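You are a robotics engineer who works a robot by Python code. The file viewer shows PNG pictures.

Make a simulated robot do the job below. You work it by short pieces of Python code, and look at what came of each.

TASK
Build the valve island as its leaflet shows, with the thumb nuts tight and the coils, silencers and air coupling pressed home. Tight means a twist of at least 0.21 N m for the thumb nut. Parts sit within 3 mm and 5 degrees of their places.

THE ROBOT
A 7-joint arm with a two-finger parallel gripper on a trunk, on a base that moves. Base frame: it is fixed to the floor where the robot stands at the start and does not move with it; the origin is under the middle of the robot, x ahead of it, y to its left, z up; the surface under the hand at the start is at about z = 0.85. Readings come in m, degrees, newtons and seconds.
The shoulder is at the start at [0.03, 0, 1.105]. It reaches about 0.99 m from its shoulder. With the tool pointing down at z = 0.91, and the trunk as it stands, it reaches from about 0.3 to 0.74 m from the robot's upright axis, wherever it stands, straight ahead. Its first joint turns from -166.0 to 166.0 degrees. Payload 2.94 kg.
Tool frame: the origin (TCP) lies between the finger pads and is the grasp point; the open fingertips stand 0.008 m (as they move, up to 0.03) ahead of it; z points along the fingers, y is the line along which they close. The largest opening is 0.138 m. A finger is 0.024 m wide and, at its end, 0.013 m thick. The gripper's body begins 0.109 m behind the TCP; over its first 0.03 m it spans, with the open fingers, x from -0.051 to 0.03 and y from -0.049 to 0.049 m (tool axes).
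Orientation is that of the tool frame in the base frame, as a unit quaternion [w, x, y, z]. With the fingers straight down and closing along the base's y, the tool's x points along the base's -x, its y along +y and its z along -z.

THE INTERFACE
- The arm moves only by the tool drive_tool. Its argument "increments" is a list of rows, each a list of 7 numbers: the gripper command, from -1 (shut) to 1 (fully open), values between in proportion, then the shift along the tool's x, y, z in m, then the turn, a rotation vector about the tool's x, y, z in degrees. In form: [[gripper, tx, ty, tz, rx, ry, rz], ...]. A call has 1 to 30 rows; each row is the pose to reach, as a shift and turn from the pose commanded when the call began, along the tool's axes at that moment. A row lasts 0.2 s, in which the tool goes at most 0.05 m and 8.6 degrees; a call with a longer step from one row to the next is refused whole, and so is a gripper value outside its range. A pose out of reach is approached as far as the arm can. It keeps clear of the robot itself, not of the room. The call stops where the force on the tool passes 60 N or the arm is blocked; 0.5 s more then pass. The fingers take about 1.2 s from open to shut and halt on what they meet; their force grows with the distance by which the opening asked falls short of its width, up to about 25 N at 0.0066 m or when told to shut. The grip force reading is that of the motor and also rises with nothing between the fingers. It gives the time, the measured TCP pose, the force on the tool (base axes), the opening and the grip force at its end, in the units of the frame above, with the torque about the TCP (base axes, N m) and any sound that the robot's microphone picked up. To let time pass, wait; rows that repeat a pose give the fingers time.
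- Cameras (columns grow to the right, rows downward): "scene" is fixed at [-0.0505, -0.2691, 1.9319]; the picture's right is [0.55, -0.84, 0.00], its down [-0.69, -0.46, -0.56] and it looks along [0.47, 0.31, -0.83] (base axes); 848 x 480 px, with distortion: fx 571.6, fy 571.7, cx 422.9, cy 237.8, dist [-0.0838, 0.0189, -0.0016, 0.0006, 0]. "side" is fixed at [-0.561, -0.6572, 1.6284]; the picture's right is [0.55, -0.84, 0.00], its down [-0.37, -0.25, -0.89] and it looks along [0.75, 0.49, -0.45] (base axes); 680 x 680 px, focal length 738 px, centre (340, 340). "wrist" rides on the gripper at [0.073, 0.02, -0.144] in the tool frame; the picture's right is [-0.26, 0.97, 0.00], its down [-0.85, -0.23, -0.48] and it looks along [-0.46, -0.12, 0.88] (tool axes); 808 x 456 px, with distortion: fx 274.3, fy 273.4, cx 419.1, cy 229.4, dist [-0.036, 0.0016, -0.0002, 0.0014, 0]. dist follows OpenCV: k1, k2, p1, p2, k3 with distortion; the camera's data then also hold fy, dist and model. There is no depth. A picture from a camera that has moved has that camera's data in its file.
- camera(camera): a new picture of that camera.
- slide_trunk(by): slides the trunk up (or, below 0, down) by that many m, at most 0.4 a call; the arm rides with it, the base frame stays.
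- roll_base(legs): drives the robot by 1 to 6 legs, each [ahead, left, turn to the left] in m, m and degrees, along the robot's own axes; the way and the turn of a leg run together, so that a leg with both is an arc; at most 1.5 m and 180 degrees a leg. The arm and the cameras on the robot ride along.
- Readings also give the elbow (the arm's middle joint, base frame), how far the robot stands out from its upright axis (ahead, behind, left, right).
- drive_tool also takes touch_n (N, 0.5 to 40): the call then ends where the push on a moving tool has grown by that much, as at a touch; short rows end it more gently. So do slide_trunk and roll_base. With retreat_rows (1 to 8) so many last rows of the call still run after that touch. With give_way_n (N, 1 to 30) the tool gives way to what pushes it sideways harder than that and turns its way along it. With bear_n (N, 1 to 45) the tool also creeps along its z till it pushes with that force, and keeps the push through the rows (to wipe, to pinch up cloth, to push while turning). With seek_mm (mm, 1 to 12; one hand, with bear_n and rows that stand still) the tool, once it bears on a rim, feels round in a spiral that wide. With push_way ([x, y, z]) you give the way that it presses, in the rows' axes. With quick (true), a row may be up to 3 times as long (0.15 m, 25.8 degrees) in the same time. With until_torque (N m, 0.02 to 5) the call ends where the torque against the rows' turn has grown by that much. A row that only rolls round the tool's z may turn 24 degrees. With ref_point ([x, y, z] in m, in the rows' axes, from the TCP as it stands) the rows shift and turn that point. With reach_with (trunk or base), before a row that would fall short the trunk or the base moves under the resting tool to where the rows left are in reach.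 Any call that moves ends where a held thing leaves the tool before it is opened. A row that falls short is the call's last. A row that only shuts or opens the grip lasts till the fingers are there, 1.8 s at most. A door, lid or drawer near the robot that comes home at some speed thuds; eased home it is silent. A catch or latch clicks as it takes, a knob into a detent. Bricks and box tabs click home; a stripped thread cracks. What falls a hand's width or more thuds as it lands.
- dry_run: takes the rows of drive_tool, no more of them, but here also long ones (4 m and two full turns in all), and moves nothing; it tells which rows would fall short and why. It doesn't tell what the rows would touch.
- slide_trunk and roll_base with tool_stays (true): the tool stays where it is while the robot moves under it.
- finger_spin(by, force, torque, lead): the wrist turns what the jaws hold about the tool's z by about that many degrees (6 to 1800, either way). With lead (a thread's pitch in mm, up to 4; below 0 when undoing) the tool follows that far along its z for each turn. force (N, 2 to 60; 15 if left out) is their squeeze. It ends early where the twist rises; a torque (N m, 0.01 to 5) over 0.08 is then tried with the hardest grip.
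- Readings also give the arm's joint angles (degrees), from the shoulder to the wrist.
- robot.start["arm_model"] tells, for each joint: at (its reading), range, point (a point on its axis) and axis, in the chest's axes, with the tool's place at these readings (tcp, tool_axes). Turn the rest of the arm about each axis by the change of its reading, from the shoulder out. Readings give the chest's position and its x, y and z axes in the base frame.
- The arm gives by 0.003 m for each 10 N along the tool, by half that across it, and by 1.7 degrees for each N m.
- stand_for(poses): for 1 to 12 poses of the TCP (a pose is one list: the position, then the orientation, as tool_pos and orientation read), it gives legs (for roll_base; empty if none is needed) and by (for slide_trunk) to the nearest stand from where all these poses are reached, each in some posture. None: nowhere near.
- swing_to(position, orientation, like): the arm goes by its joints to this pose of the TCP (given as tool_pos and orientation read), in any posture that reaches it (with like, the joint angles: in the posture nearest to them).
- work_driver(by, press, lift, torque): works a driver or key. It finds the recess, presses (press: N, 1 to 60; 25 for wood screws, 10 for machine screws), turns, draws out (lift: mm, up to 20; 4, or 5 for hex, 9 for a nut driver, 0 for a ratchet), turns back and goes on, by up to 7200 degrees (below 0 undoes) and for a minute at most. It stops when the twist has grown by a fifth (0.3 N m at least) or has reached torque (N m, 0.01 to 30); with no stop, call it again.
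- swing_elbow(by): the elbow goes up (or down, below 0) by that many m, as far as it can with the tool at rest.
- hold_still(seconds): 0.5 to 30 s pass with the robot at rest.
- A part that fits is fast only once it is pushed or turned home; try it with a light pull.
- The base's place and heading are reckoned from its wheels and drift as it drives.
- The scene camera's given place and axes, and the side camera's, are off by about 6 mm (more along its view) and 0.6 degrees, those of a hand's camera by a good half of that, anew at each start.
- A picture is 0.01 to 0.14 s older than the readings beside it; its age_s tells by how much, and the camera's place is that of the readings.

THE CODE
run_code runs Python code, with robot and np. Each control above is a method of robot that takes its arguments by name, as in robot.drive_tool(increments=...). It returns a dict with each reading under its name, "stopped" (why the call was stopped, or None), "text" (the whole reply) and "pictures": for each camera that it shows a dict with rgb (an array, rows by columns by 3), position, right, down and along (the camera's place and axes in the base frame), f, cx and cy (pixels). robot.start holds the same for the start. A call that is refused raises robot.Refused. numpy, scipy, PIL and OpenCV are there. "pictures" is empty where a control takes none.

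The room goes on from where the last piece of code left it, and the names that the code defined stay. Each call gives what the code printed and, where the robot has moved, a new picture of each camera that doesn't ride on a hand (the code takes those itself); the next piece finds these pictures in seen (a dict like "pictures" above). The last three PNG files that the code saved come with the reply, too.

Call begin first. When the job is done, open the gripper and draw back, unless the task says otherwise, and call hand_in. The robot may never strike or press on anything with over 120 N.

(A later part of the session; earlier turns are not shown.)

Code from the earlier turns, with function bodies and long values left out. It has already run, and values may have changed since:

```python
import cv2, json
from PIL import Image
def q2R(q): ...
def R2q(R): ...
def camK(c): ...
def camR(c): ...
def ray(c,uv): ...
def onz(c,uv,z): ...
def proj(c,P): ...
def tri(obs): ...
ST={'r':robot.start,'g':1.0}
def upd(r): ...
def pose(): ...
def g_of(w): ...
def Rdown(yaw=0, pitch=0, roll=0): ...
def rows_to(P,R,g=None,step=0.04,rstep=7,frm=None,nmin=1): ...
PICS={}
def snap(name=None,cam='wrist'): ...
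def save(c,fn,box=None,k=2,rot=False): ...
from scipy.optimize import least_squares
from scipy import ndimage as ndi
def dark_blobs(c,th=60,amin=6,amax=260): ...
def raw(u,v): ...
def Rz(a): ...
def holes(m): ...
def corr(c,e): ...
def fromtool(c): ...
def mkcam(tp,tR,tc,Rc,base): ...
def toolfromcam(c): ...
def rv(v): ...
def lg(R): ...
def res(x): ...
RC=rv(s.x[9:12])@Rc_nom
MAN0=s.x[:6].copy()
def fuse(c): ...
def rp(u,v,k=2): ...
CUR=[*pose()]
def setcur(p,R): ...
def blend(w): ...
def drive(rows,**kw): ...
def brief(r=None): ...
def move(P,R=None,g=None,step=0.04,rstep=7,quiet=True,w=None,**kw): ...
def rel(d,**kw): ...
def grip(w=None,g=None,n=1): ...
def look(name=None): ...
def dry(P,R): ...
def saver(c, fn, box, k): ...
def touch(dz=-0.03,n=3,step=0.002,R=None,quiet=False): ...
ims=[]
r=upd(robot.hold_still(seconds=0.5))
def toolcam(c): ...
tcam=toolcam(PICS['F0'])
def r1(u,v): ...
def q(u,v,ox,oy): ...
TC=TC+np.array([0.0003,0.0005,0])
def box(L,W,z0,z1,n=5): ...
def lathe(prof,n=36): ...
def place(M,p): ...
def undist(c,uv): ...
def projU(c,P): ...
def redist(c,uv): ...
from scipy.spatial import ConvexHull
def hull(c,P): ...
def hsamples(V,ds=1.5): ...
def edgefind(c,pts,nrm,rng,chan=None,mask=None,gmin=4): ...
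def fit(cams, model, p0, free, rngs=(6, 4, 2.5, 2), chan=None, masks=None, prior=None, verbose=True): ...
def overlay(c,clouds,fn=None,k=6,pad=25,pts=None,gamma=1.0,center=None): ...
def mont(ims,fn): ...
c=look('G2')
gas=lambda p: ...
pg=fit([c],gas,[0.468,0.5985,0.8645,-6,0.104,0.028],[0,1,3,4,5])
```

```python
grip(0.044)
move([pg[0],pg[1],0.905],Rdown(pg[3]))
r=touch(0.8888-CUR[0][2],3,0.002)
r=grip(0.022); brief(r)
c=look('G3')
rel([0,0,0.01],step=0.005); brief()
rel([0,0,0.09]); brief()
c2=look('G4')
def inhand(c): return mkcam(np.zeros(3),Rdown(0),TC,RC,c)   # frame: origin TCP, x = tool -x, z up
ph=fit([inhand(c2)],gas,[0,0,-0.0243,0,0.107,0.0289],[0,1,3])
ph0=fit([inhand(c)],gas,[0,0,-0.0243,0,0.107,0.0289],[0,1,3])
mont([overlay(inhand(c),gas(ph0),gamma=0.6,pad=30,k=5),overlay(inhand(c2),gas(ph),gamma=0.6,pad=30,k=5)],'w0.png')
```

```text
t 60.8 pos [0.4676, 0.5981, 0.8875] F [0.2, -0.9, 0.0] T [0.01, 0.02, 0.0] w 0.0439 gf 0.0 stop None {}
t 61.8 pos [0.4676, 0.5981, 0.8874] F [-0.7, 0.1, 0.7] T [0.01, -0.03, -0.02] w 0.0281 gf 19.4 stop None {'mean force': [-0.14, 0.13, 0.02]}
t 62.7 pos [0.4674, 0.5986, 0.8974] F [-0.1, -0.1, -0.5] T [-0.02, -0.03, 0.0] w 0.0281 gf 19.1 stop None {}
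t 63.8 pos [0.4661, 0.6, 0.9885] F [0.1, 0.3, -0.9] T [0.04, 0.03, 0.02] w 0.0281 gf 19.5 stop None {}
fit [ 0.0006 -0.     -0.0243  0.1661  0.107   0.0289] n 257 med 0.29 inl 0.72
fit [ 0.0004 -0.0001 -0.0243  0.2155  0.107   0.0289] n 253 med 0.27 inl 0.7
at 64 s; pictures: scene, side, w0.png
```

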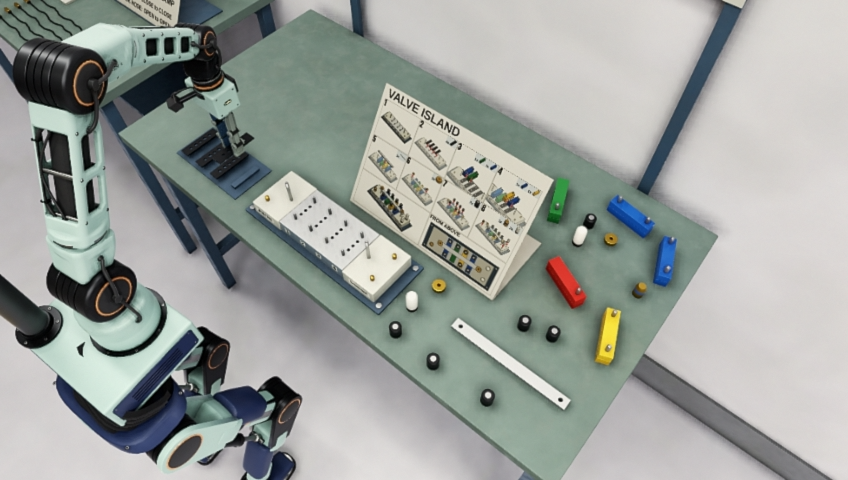

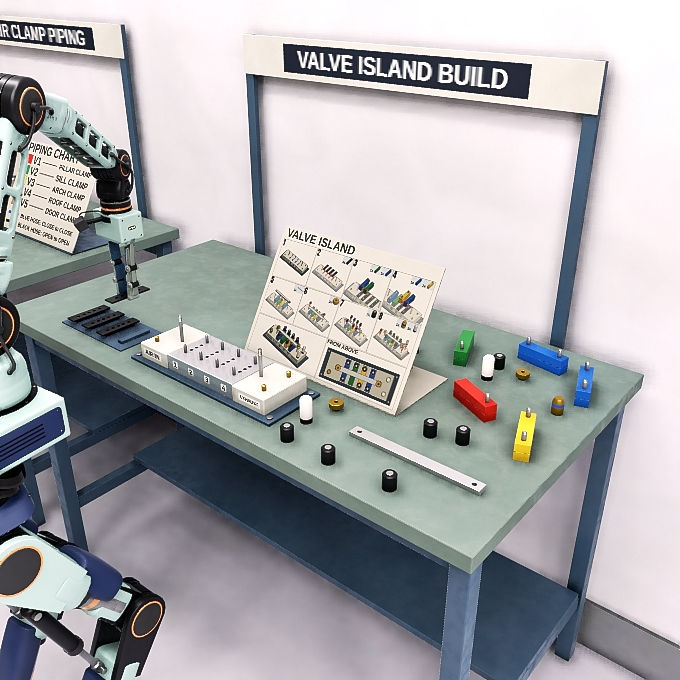

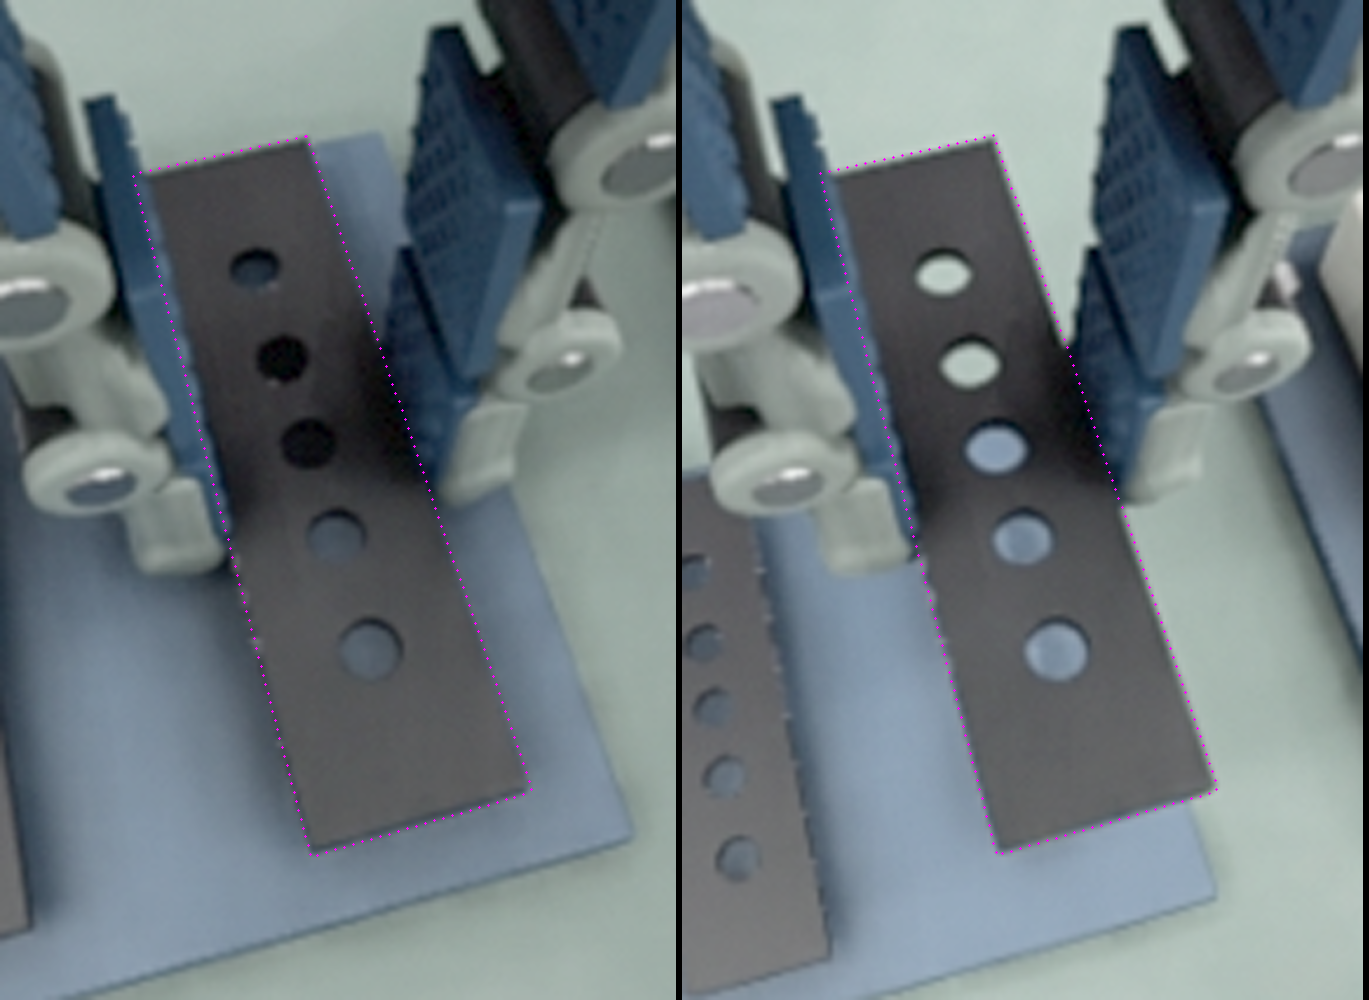

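```python
MAN=MAN0.copy(); MAN[1]+=0.005; MAN[4]=0.050; MAN[5]=0.014; MAN[2]=0.8965
def mp(x,y,z=0,m=None):
    m=MAN if m is None else m
    return Rz(m[3])@np.array([x,y,z])+m[:3]
SY=[0.075,0.025,-0.025,-0.075]
def locate(c,m=None,tol=6,freez=False,verbose=True):
    m=(MAN if m is None else m).copy(); b=dark_blobs(c,amax=400)
    for it,t in enumerate((tol,2.5,1.2)):
        uv=proj(c,holes(m)); o=[]
        for j,u in enumerate(uv):
            d=np.linalg.norm(b[:,:2]-u,axis=1); i=d.argmin()
            if d[i]<t: o.append((j,b[i,0],b[i,1]))
        o=np.array(o); fr=[0,1,3]+([2] if freez else [])
        def res(x):
            mm=m.copy(); mm[fr]=x; return (proj(c,holes(mm)[o[:,0].astype(int)])-o[:,1:]).ravel()
        s=least_squares(res,m[fr],x_scale=[.001,.001,.1,.001][:len(fr)],loss='soft_l1',f_scale=0.3); m[fr]=s.x
    if verbose: print('manifold',m[:4],'holes',o[:,0].astype(int),'rms',round(float(np.sqrt(np.mean(s.fun**2))),2))
    return m
def settle(t=0.5): return upd(robot.hold_still(seconds=t))
move([0.46,0.55,1.02],Rdown(-6.2)); move(mp(0,0.0,0.09),Rdown(-6.2)); settle()
c=look('P0'); m1=locate(c,tol=8); m2=locate(c,m1,freez=True)
pins=np.array([mp(sx*0.03,y,z,m1) for y in SY for sx in (-1,1) for z in (0,0.02)])
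overlay(c,[place(gas([0,0,0,0,.107,.0289])[0],[*(CUR[0]+[0,0,-0.0243]),-6.2])],'w0.png',pts=np.vstack([holes(m1),pins]))
```

```text
manifold [ 0.4467  0.3109  0.8965 -6.1255] holes [ 0  1  2  3  4  9 10 11] rms 0.4
manifold [ 0.4462  0.3109  0.8982 -6.1725] holes [ 0  1  2  3  4  9 10 11] rms 0.02
at 67 s; pictures: scene, side, w0.png
```

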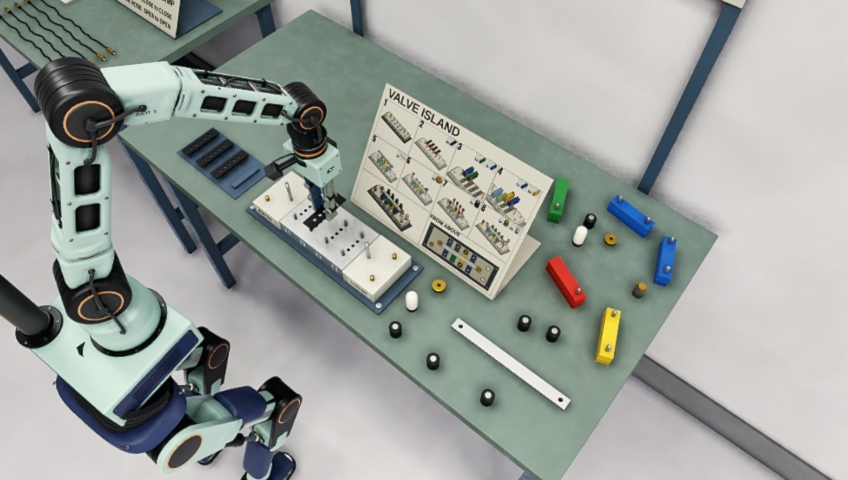

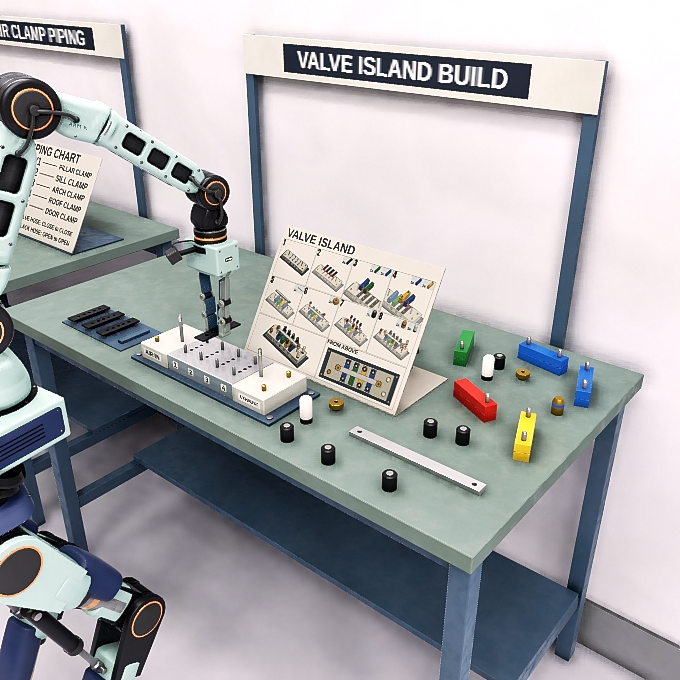

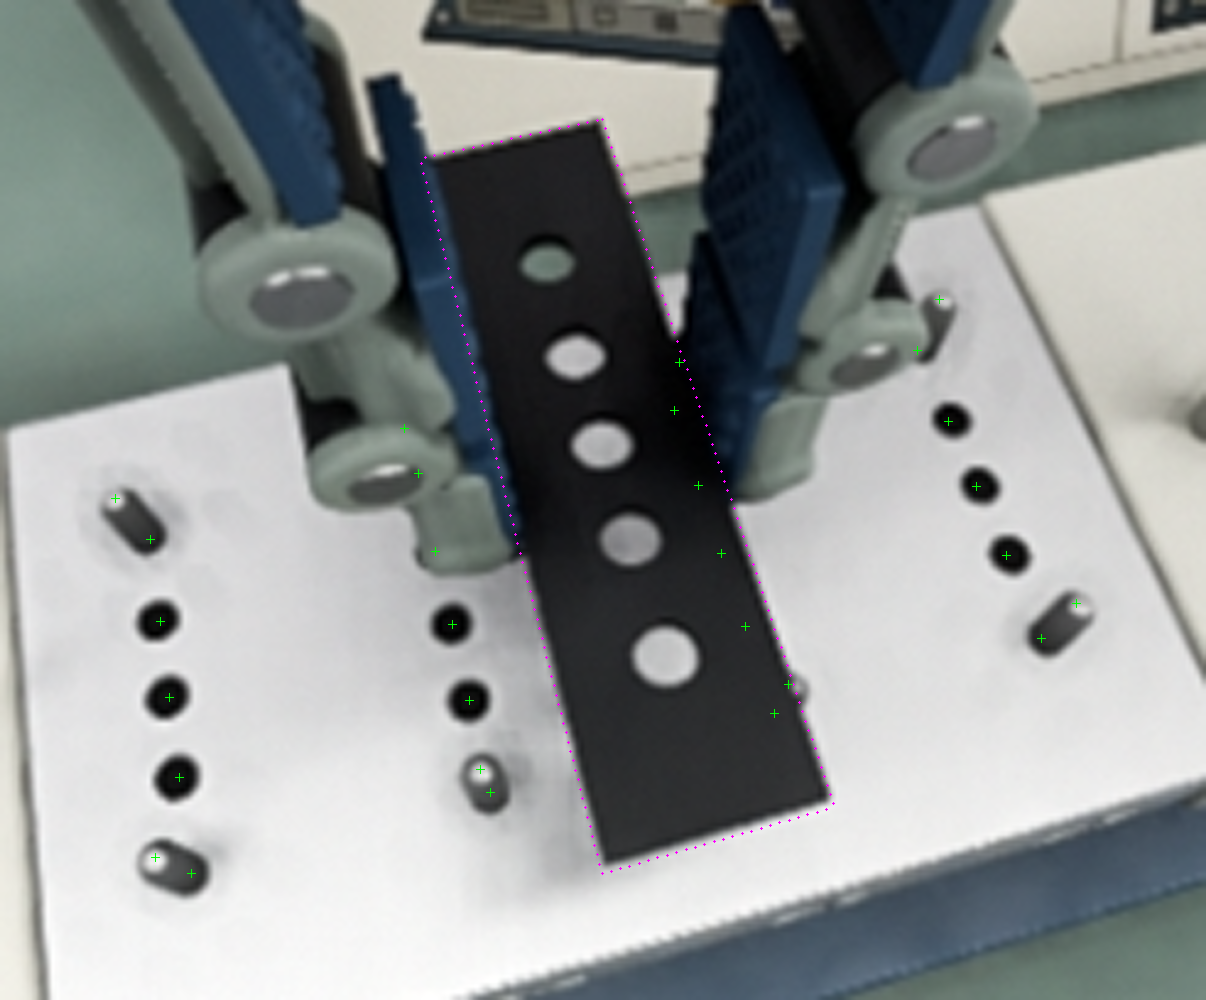

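```python
def bright_centroid(c,uv,r=9):
    g=c['rgb'].astype(float).mean(2); x,y=int(round(uv[0])),int(round(uv[1]))
    sub=g[y-r:y+r+1,x-r:x+r+1]; yy,xx=np.mgrid[y-r:y+r+1,x-r:x+r+1]
    lo,hi=np.percentile(sub,15),np.percentile(sub,92)
    w=np.clip((sub-lo)/(hi-lo)*2-0.5,0,1)*((xx-uv[0])**2+(yy-uv[1])**2<r*r)
    return np.array([(w*xx).sum(),(w*yy).sum()])/w.sum(),2*np.sqrt(w.sum()/np.pi)
def gasket_inhand(c,z=-0.0258):
    ci=inhand(c); H=[]
    for x in (-0.03,-0.014,0,0.014,0.03):
        uv=proj(ci,[x,0,z])[0]
        for _ in range(2): uv,dia=bright_centroid(ci,uv,8)
        H.append(onz(ci,uv,z))
    return np.array(H)
print(gasket_inhand(c)*1000)
# pin tops from calibration views
for nm,(x,y) in dict(n1=(-.03,.075),f1=(.03,.075),n4=(-.03,-.075),f4=(.03,-.075)).items(): pass
MAN=m2.copy()
move(mp(-0.0005,SY[3],0.0243+0.003+0.026),Rdown(MAN[3]-0.17)); settle()
c=look('P1'); m2=locate(c,freez=True)
print(gasket_inhand(c)*1000, CUR[0], mp(0,SY[3],0,m2))
pins=np.array([mp(sx*0.03,y,z,m2) for y in SY[2:] for sx in (-1,1) for z in (0,0.02)])
overlay(c,[place(gas([0,0,0,0,.107,.0289])[0],[*(CUR[0]+[0,0,-0.0243]),-6.2])],'w0.png',pts=np.vstack([holes(m2)[6:],pins]))
```

```text
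[[-30.4801  -0.1071 -25.8   ]
 [-14.146   -0.071  -25.8   ]
 [  0.2258   0.0117 -25.8   ]
 [ 14.4825   0.0166 -25.8   ]
 [ 30.7362   0.0787 -25.8   ]]
manifold [ 0.4458  0.3099  0.8981 -5.9283] holes [0 1 2 3 4 5 6 7 8] rms 0.03
[[-30.3954  -1.0339 -25.8   ]
 [-15.6531   0.1574 -25.8   ]
 [ -1.3696  -0.0963 -25.8   ]
 [ 14.1369  -0.2801 -25.8   ]
 [ 30.6907  -0.1269 -25.8   ]] [0.4377 0.2364 0.9515] [0.4381 0.2353 0.8981]
at 68 s; pictures: scene, side, w0.png
```

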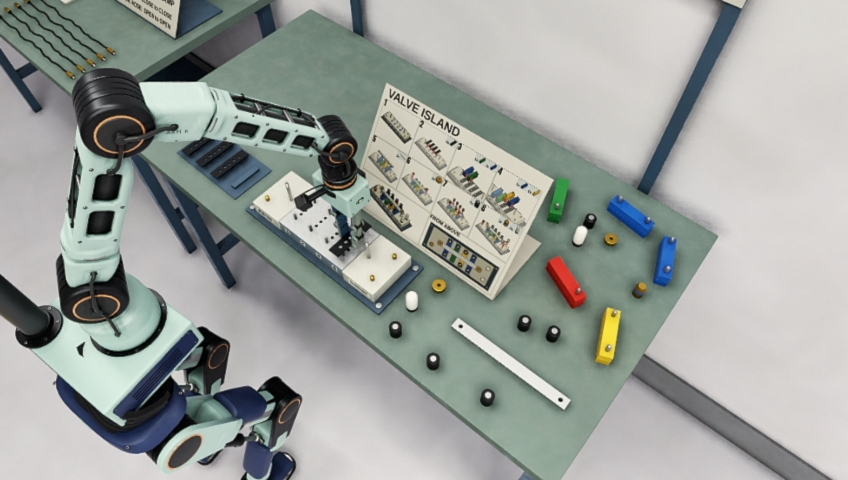

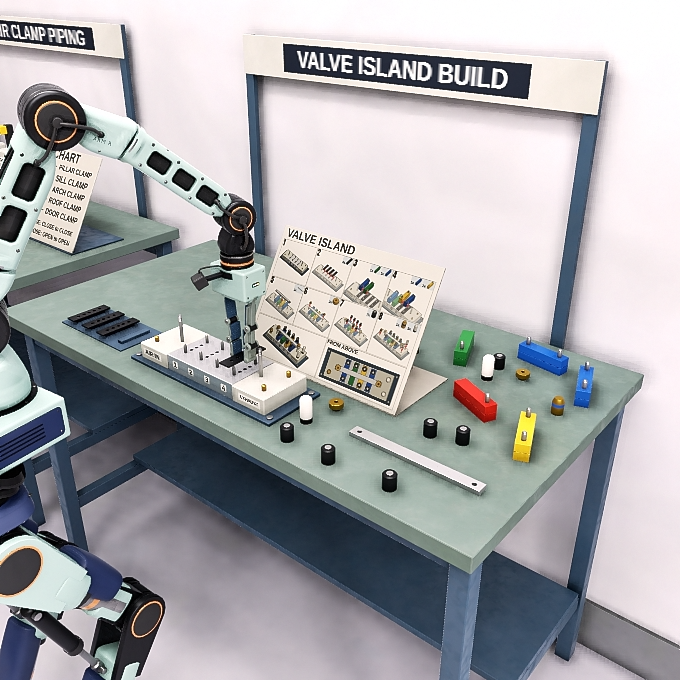

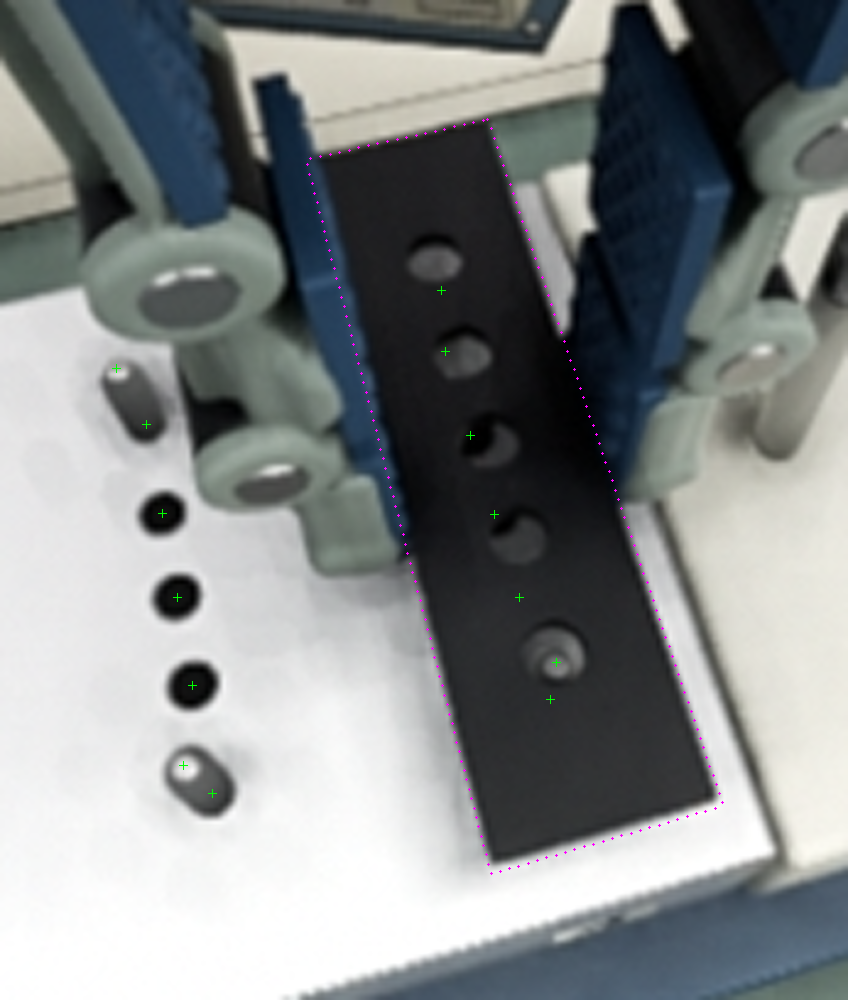

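```python
MAN=m2.copy()
T=mp(0.0013,SY[3]-0.00035); move([T[0],T[1],CUR[0][2]-0.003],Rdown(MAN[3]-0.17),step=0.002)
c=look('P2'); m2=locate(c,freez=True); print(CUR[0],mp(0.0013,SY[3]-0.00035,0,m2))
r=touch(-0.028,3,0.001)
settle()
c=look('P3'); m3=locate(c,freez=True); print(CUR[0],c['fused'][0],mp(0,SY[3],0,m3))
overlay(c,[place(gas([0,0,0,0,.107,.0289])[0],[*(CUR[0]+[0,0,-0.0243]),-6.2])],'w0.png',pad=50,gamma=0.7)
```

```text
manifold [ 0.4456  0.3105  0.8972 -5.6504] holes [0 1 2 3 4 5 6 7 8] rms 0.03
[0.4394 0.2349 0.9485] [0.4394 0.2354 0.8972]
t 72.1 pos [0.4398, 0.2354, 0.9362] F [-0.8, 2.3, -1.4] T [0.05, 0.08, 0.08] w 0.0281 gf 19.4 stop stopped in row 13: the force on the tool changed by as much as was asked; the commanded pose now lies on the row's line, as far along as the tool got {'stopped in row 13': "the force on the tool changed by as much as was asked; the commanded pose now lies on the row's line, as far along as the tool got"}
manifold [ 0.4453  0.3105  0.896  -5.7488] holes [0 1 2 3 4 5 6 7 8] rms 0.05
[0.4394 0.2349 0.9362] [0.4405 0.2351 0.9363] [0.4378 0.2359 0.896 ]
at 73 s; pictures: scene, side, w0.png
```

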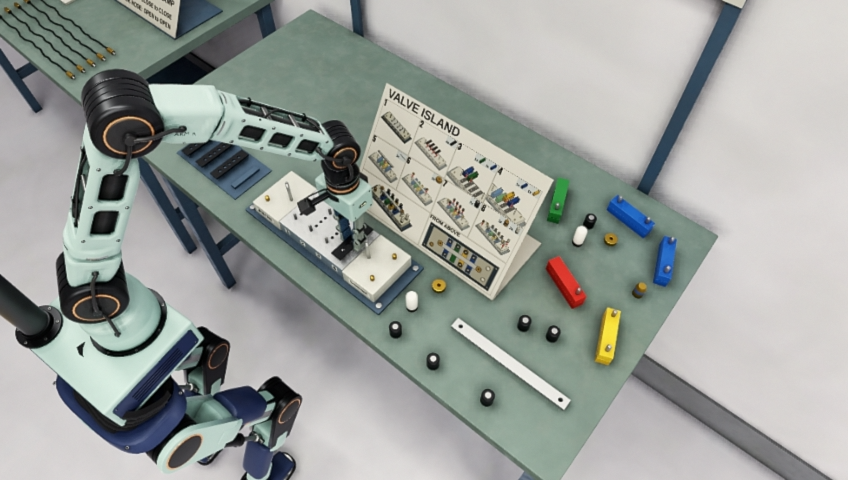

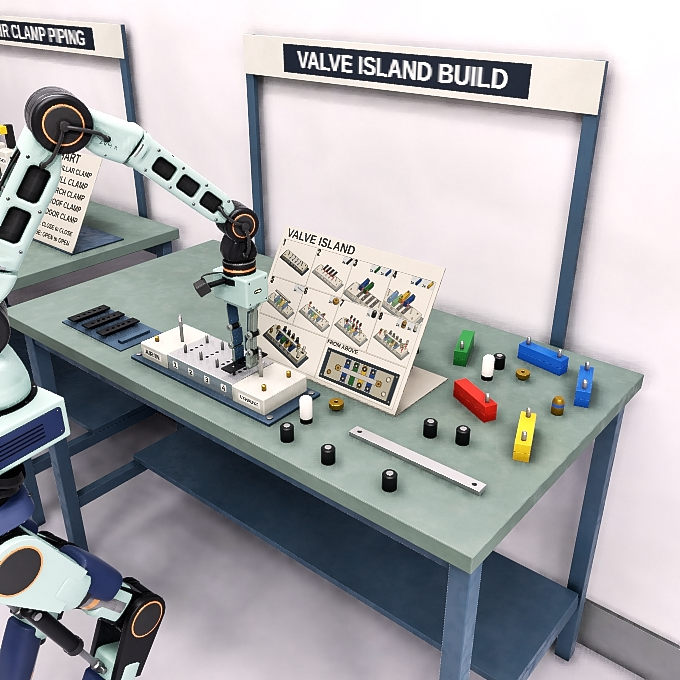

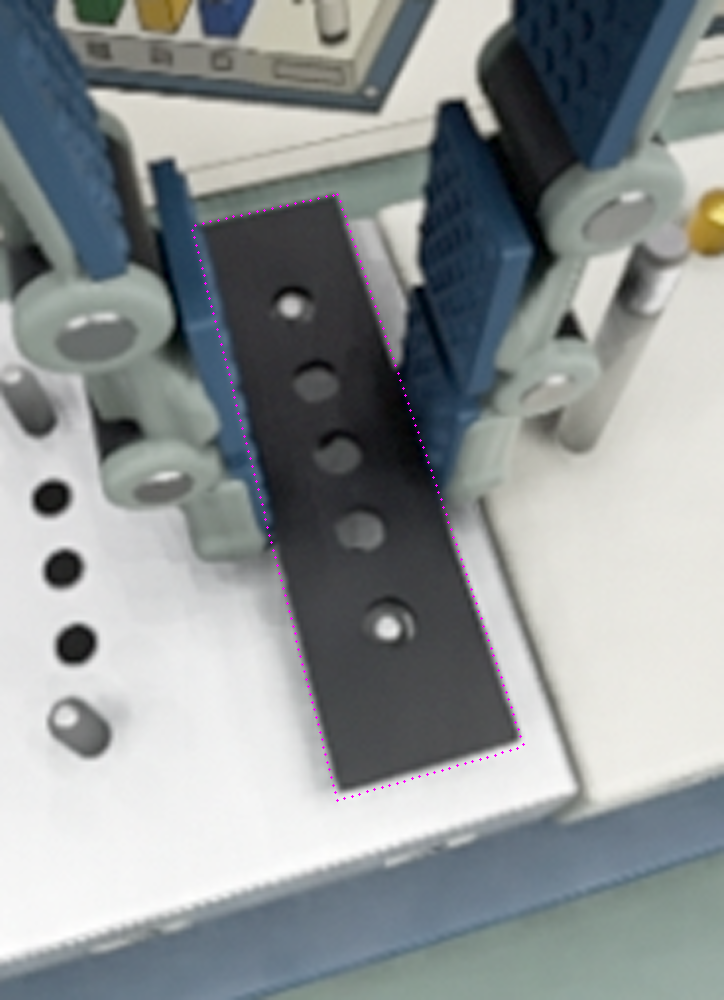

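```python
rel([-0.0003,0.0007,0],step=0.001); brief()
r=touch(-0.015,5,0.001)
settle(); brief()
c=look('P3'); m3=locate(c,freez=True); print(CUR[0],c['fused'][0],mp(0,SY[3],0,m3))
overlay(c,[place(gas([0,0,0,0,.107,.0289])[0],[*(CUR[0]+[0,0,-0.0243]),-6.2])],'w0.png',pad=50,gamma=0.7)
```

```text
t 73.2 pos [0.4399, 0.2348, 0.9375] F [-0.7, 0.2, -0.1] T [0.0, 0.02, 0.02] w 0.0281 gf 19.7 stop None {}
t 76.7 pos [0.441, 0.2352, 0.9242] F [-1.3, 1.8, 0.2] T [0.04, -0.01, 0.02] w 0.0281 gf 19.6 stop stopped in row 15: the force on the tool changed by as much as was asked; the commanded pose now lies on the row's line, as far along as the tool got {'stopped in row 15': "the force on the tool changed by as much as was asked; the commanded pose now lies on the row's line, as far along as the tool got"}
t 77.2 pos [0.4411, 0.2352, 0.9242] F [-1.4, 1.8, 0.5] T [0.06, 0.06, 0.03] w 0.0281 gf 19.5 stop None {'mean force': [-1.22, 1.65, 0.16]}
manifold [ 0.4449  0.3112  0.8961 -5.7279] holes [0 1 2 3 4 5 6 7 8] rms 0.04
[0.4391 0.2356 0.9242] [0.4402 0.2353 0.9238] [0.4374 0.2366 0.8961]
at 77 s; pictures: scene, side, w0.png
```

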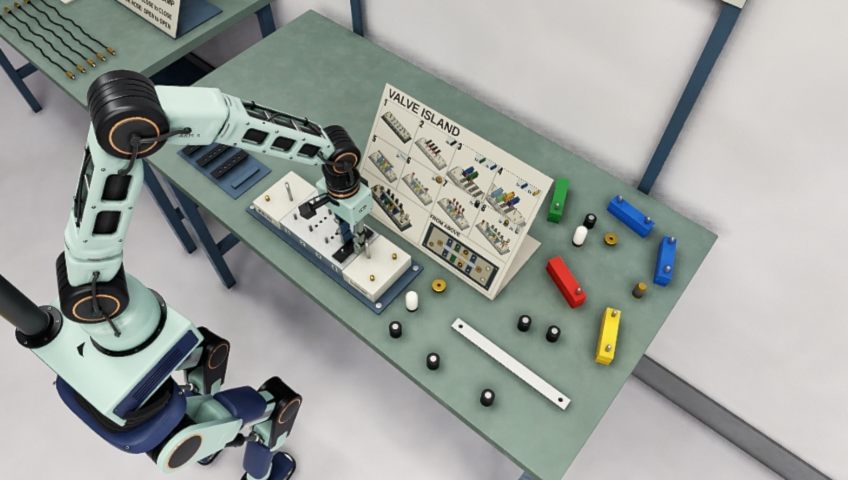

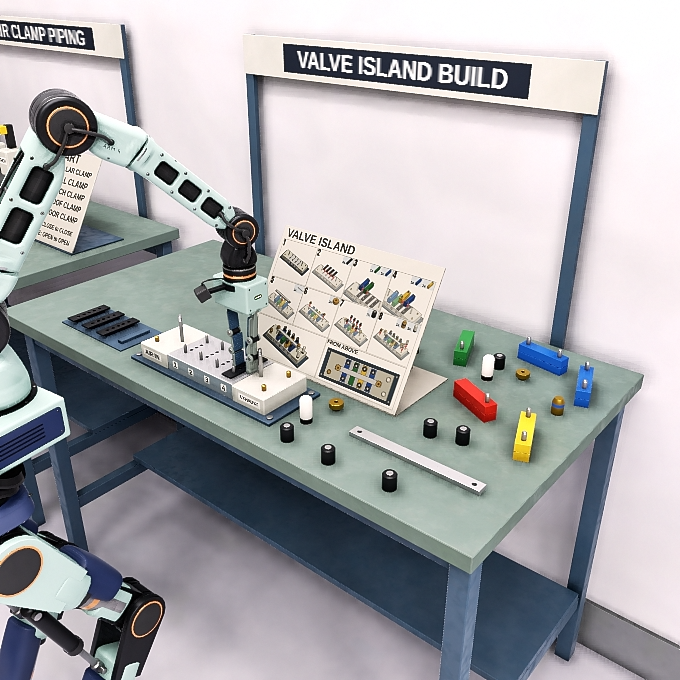

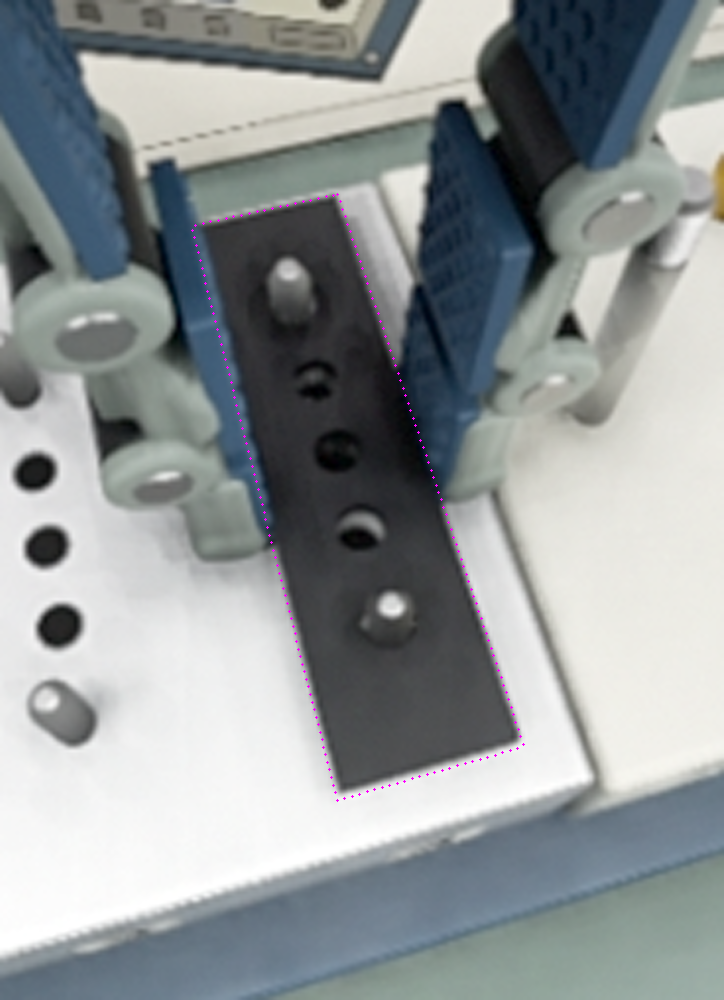

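```python
TC=TC+np.array([-0.0008,-0.0002,0.0019])
rel([0,0,0.0005]); r=grip(0.037); brief(r)
rel([0,0,0.03],step=0.01); rel([0,0,0.05]); settle()
c=look('P4'); MAN[2]=0.894; m3=locate(c,freez=True)
GL,GW=0.1045,0.0282
pg=fit([c],gas,[*mp(0,SY[3],0.003,m3),m3[3],GL,GW],[0,1,3,4,5]); print(Rz(-m3[3])@(pg[:3]-m3[:3]))
overlay(c,gas(pg),'w0.png',pad=70,gamma=0.7)
```

```text
t 78.2 pos [0.4401, 0.2355, 0.925] F [0.5, -0.2, 1.0] T [0.05, -0.01, 0.0] w 0.0368 gf 0.1 stop None {'mean force': [-0.24, 0.36, 0.06]}
manifold [ 0.445   0.3106  0.8933 -5.7276] holes [0 1 2 3 4 5 6 7 8] rms 0.04
fit [ 0.4378  0.2359  0.8963 -5.5839  0.104   0.0277] n 188 med 0.06 inl 1.0
[ 0.0003 -0.075   0.003 ]
at 81 s; pictures: scene, side, w0.png
```

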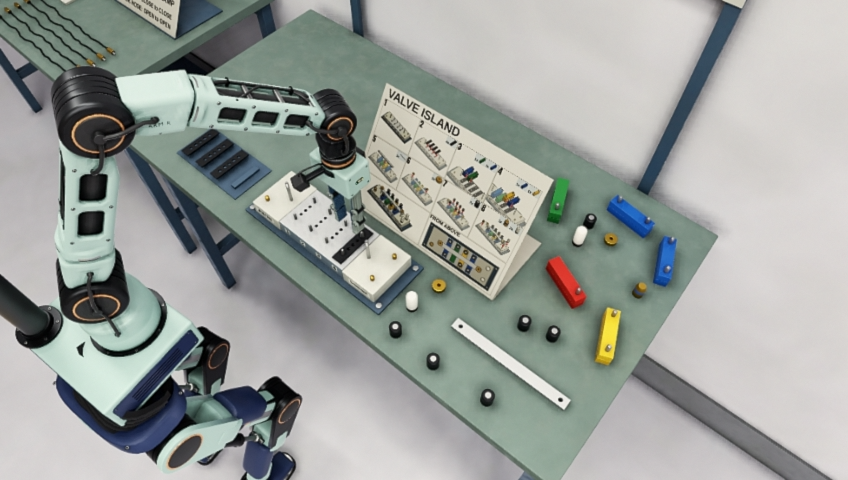

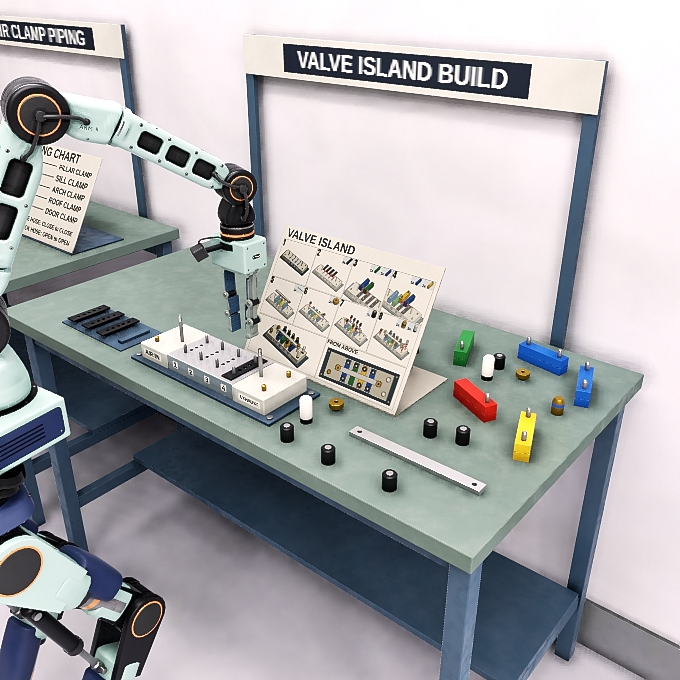

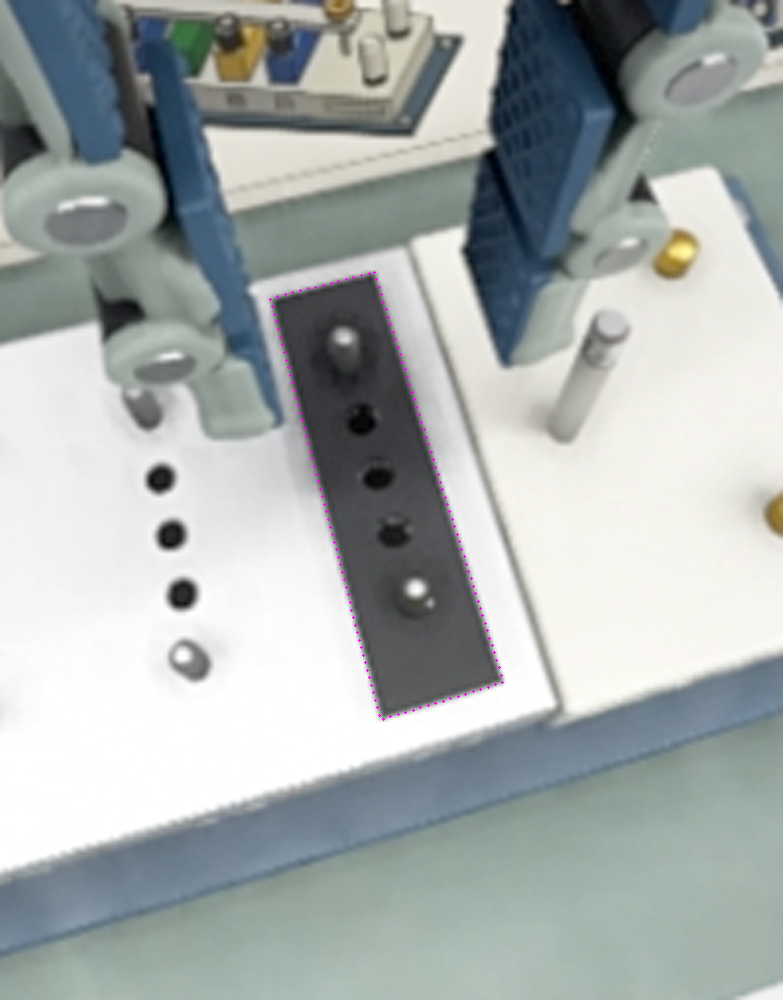

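```python
HM=holes([0,0,0,0,0.05,0.014])
def mancam(c,m):
    # camera in the manifold frame, refined on the port holes
    b=dark_blobs(c,amax=400); m=locate(c,m,tol=8,freez=True,verbose=False)
    uv=proj(c,holes(m)); o=[]
    for j,u in enumerate(uv):
        d=np.linalg.norm(b[:,:2]-u,axis=1); i=d.argmin()
        if d[i]<1.0: o.append((j,b[i,0],b[i,1]))
    o=np.array(o)
    p0=Rz(-m[3])@(c['position']-m[:3]); R0=Rz(-m[3])@camR(c)
    def mk(x):
        d=dict(c); d['position']=p0+x[:3]; d['right'],d['down'],d['along']=(rv(x[3:])@R0).T; return d
    s=least_squares(lambda x:np.r_[((proj(mk(x),HM[o[:,0].astype(int)])-o[:,1:])/0.04).ravel(),x[3:]/0.25],np.zeros(6),x_scale=[.001]*3+[.1]*3)
    print(len(o),s.x,round(float(np.std(s.fun[:-3])*0.04),3))
    return mk(s.x)
mm=MAN.copy(); mm[:4]=[0.4463,0.3034,0.894,-6.2]
MC=[]
for k in ['M0']+['C%d'%i for i in range(7)]:
    c=PICS[k]; MC.append(mancam(mkcam(*c['tool'],TC,RC,c),mm))
MC.append(mancam(PICS['P4'],m3))
yel=lambda im:(im[...,0]+im[...,1])/2-im[...,2]
spig=lambda p:[place(lathe([(p[4],0),(p[4],p[5]-0.002),(p[4]-0.0015,p[5])]),p)]
for n,xy in dict(air=(-0.035,0.16),exn=(-0.035,-0.16),exf=(0.035,-0.16)).items():
    # seed from two views
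    pass
a,b=MC[1],MC[7]
print(onz(a,r1(208,380),0.007),onz(a,r1(573,269),0.007),onz(a,r1(534,209),0.007),onz(a,r1(261,322),0.0),onz(a,r1(514,250),0.0))
print('corners',onz(a,r1(182,421),0),onz(a,r1(188,274),0),onz(a,r1(602,294),0),onz(a,r1(296,389),0),onz(a,r1(521,317),0),onz(a,r1(468,209),0))
```

```text
12 [-0.0011  0.     -0.0003 -0.0077 -0.2222 -0.0034] 0.037
12 [ 0.0005 -0.0002  0.0002  0.0379  0.1207  0.0087] 0.041
12 [-0.001  -0.0002 -0.0001  0.0429 -0.2282  0.0067] 0.031
12 [-0.0006 -0.0003  0.0002  0.0658 -0.1241 -0.0061] 0.032
12 [ 0.0007 -0.0001  0.0002  0.012   0.1533  0.0033] 0.049
12 [-0.0002  0.0005  0.0002 -0.1099 -0.0529 -0.0034] 0.036
12 [ 0.0002  0.0008 -0.0001 -0.1264  0.0255 -0.0221] 0.058
12 [-0.0004  0.0005 -0.0003 -0.1114 -0.1184 -0.0452] 0.036
9 [ 0.0005 -0.0004 -0.0001  0.081   0.0949  0.0213] 0.034
[-0.0349  0.1639  0.007 ] [-0.0357 -0.1644  0.007 ] [ 0.0338 -0.1628  0.007 ] [0.0004 0.1223 0.    ] [-0.0002 -0.1236  0.    ]
corners [-0.0578  0.1878  0.    ] [0.0643 0.1869 0.    ] [-0.0642 -0.1826  0.    ] [-0.0593  0.0998  0.    ] [-0.06   -0.0985  0.    ] [ 0.0567 -0.099   0.    ]
at 81 s; pictures: none, as the robot has not moved
```

```python
SP={}
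for n,xy in dict(air=(-0.035,0.164),exn=(-0.035,-0.164),exf=(0.035,-0.164)).items():
    SP[n]=fit(MC,spig,[*xy,0,0,0.005,0.012],[0,1,4,5],chan=yel,rngs=(4,3,2))
stud=lambda p:[place(lathe([(p[4],0),(p[4],p[5]-0.001),(p[4]-0.001,p[5])]),p)]
gray=lambda im:-im.mean(2)
for n,y in dict(sL=0.123,sR=-0.123).items():
    SP[n]=fit(MC,stud,[0,y,0,0,0.004,0.063],[0,1,4,5],rngs=(4,3,2))
blk=lambda p:[place(box(p[4],p[5],p[6],p[7]),p)]
pb=fit(MC,blk,[0,0,0,0,0.122,0.372,-0.034,0.0],[0,1,3,4,5,6,7],chan=lambda im:im.mean(2),rngs=(5,3,2))
ims=[overlay(c,sum([spig(SP[n]) for n in ('air','exn','exf')],[])+stud(SP['sL'])+stud(SP['sR'])+blk(pb),k=3) for c in (MC[1],MC[7])]
Image.fromarray(ims[0]).save('w0.png');Image.fromarray(ims[1]).save('w1.png')
```

```text
fit [-0.0347  0.1652  0.      0.      0.0042  0.0122] n 207 med 0.19 inl 0.97
fit [-0.0349 -0.1655  0.      0.      0.0042  0.0116] n 176 med 0.27 inl 0.95
fit [ 0.0354 -0.1658  0.      0.      0.0041  0.0112] n 194 med 0.33 inl 0.89
fit [-0.      0.122   0.      0.      0.0039  0.0631] n 646 med 0.14 inl 0.95
fit [ 0.     -0.122   0.      0.      0.0038  0.0632] n 571 med 0.13 inl 0.95
fit [ 0.0002 -0.0001  0.      0.0085  0.119   0.3788 -0.0361 -0.0011] n 5312 med 0.25 inl 0.6
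at 81 s; pictures: w0.png, w1.png
```

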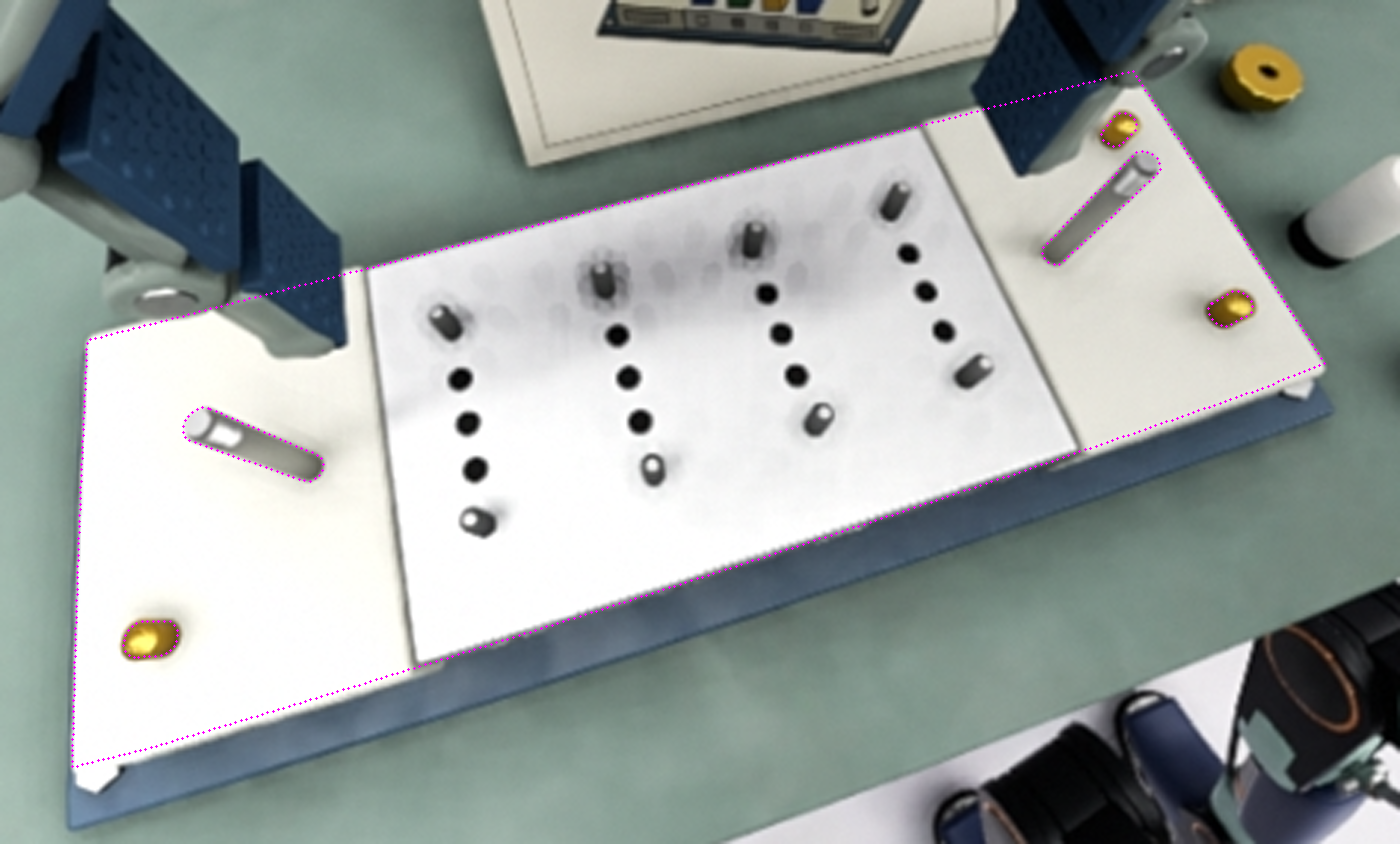

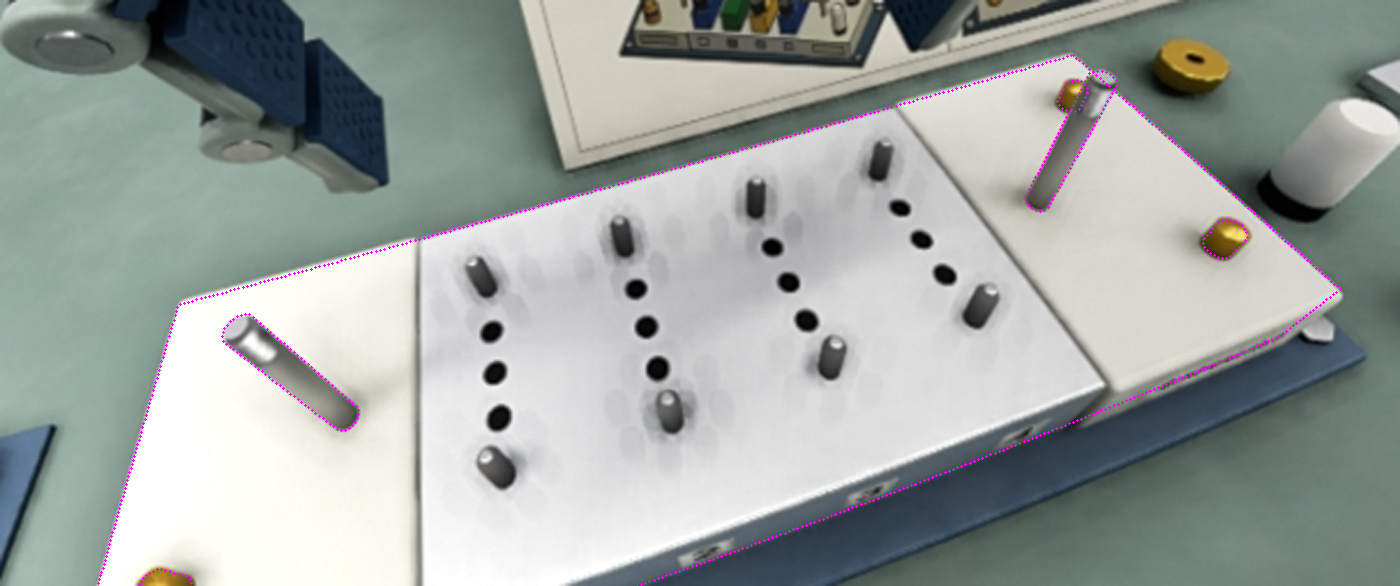

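```python
GL,GW=0.104,0.0278
MAN=m3.copy(); MAN[2]=0.894
STUD=[place(lathe([(0.0039,0),(0.0039,0.062),(0.003,0.063)],24),[0,y,0,0]) for y in (0.122,-0.122)]
GASK=[place(box(GL,0.0277,0,0.003),[0,y,0,0]) for y in SY]
BLK=[box(0.119,0.3788,-0.036,-0.0011,9)]
def locate2(c,items,m=None,freez=True,rngs=(6,3,2,1.5),mask=None,verbose=True):
    m=(MAN if m is None else m).copy()
    m[:4]=fit([c],lambda p:[place(M,p) for M in items],m[:4],[0,1,3]+([2] if freez else []),rngs=rngs,masks=None if mask is None else [mask],verbose=verbose)
    return m
def pick_gasket(x,y):
    if CUR[0][2]<1.0: move([*CUR[0][:2],1.01])
    move([x,y,1.01],Rdown(-6),g=g_of(0.06)); move([x,y,0.925]); settle()
    c=look(); p=fit([c],gas,[x,y,0.863,-6,GL,GW],[0,1,3],rngs=(10,6,3,2))
    p=fit([c],gas,p,[0,1,2,3],rngs=(3,2)); im=overlay(c,gas(p),gamma=0.6,k=4)
    assert abs(p[2]-0.863)<0.004
    grip(0.044); move([p[0],p[1],0.905],Rdown(p[3]))
    r=touch(p[2]+0.0243-CUR[0][2],3,0.002,quiet=True); assert not r['stopped']
    r=grip(0.022); brief(r)
    rel([0,0,0.01],step=0.005); move([*CUR[0][:2],1.015]); 
    c2=look(); h=fit([inhand(c2)],gas,[0,0,-0.0243,0,GL,GW],[0,1,3]); h=fit([inhand(c2)],gas,h,[0,1,2,3],rngs=(3,2))
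    return h,[im,overlay(inhand(c2),gas(h),gamma=0.6,k=4)]
def tool_for(h,x,y,zb,m,yaw=0):
    # h: part pose in hand frame (x,y,z_ref,yaw); returns tool pose that puts the part's reference at (x,y,zb) of the manifold
    a=m[3]+yaw-h[3]; return mp(x,y,zb,m)-Rz(a)@np.array(h[:3]),Rdown(a)
h,ims=pick_gasket(0.474,0.6592)
P,R=tool_for(h,0,SY[2],0.03,MAN); move([P[0],P[1],1.015],R); move(P,R); settle()
c=look('P'); m1=locate(c,freez=True); m2=locate2(c,STUD+GASK[3:]+BLK)
H=gasket_inhand(c,h[2]-0.0015); print(H*1000)
ims.append(overlay(c,[place(M,m2) for M in STUD+GASK[3:]],k=2)); mont(ims,'w0.png')
```

```text
fit [ 0.4734  0.6594  0.863  -5.6531  0.104   0.0278] n 219 med 0.31 inl 0.64
fit [ 0.4731  0.6598  0.8658 -5.7252  0.104   0.0278] n 221 med 0.21 inl 0.81
t 89.1 pos [0.4735, 0.6597, 0.8906] F [0.3, 0.9, 0.9] T [-0.01, 0.0, 0.01] w 0.0281 gf 19.6 stop None {'mean force': [0.16, 0.09, 0.11]}
fit [-0.001   0.0002 -0.0243 -0.098   0.104   0.0278] n 255 med 0.18 inl 0.76
fit [-0.0009  0.0001 -0.0248 -0.1307  0.104   0.0278] n 254 med 0.16 inl 0.75
manifold [ 0.4445  0.3101  0.8942 -6.2407] holes [0 1 2 3 4 5] rms 0.04
fit [ 0.4444  0.3099  0.8943 -6.2561] n 1309 med 0.25 inl 0.76
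[[-31.4081   0.2375 -26.2874]
 [-16.9763  -0.2087 -26.2874]
 [ -2.1583   0.064  -26.2874]
 [ 12.6453  -0.0747 -26.2874]
 [ 28.7977   0.1995 -26.2874]]
at 95 s; pictures: scene, side
```

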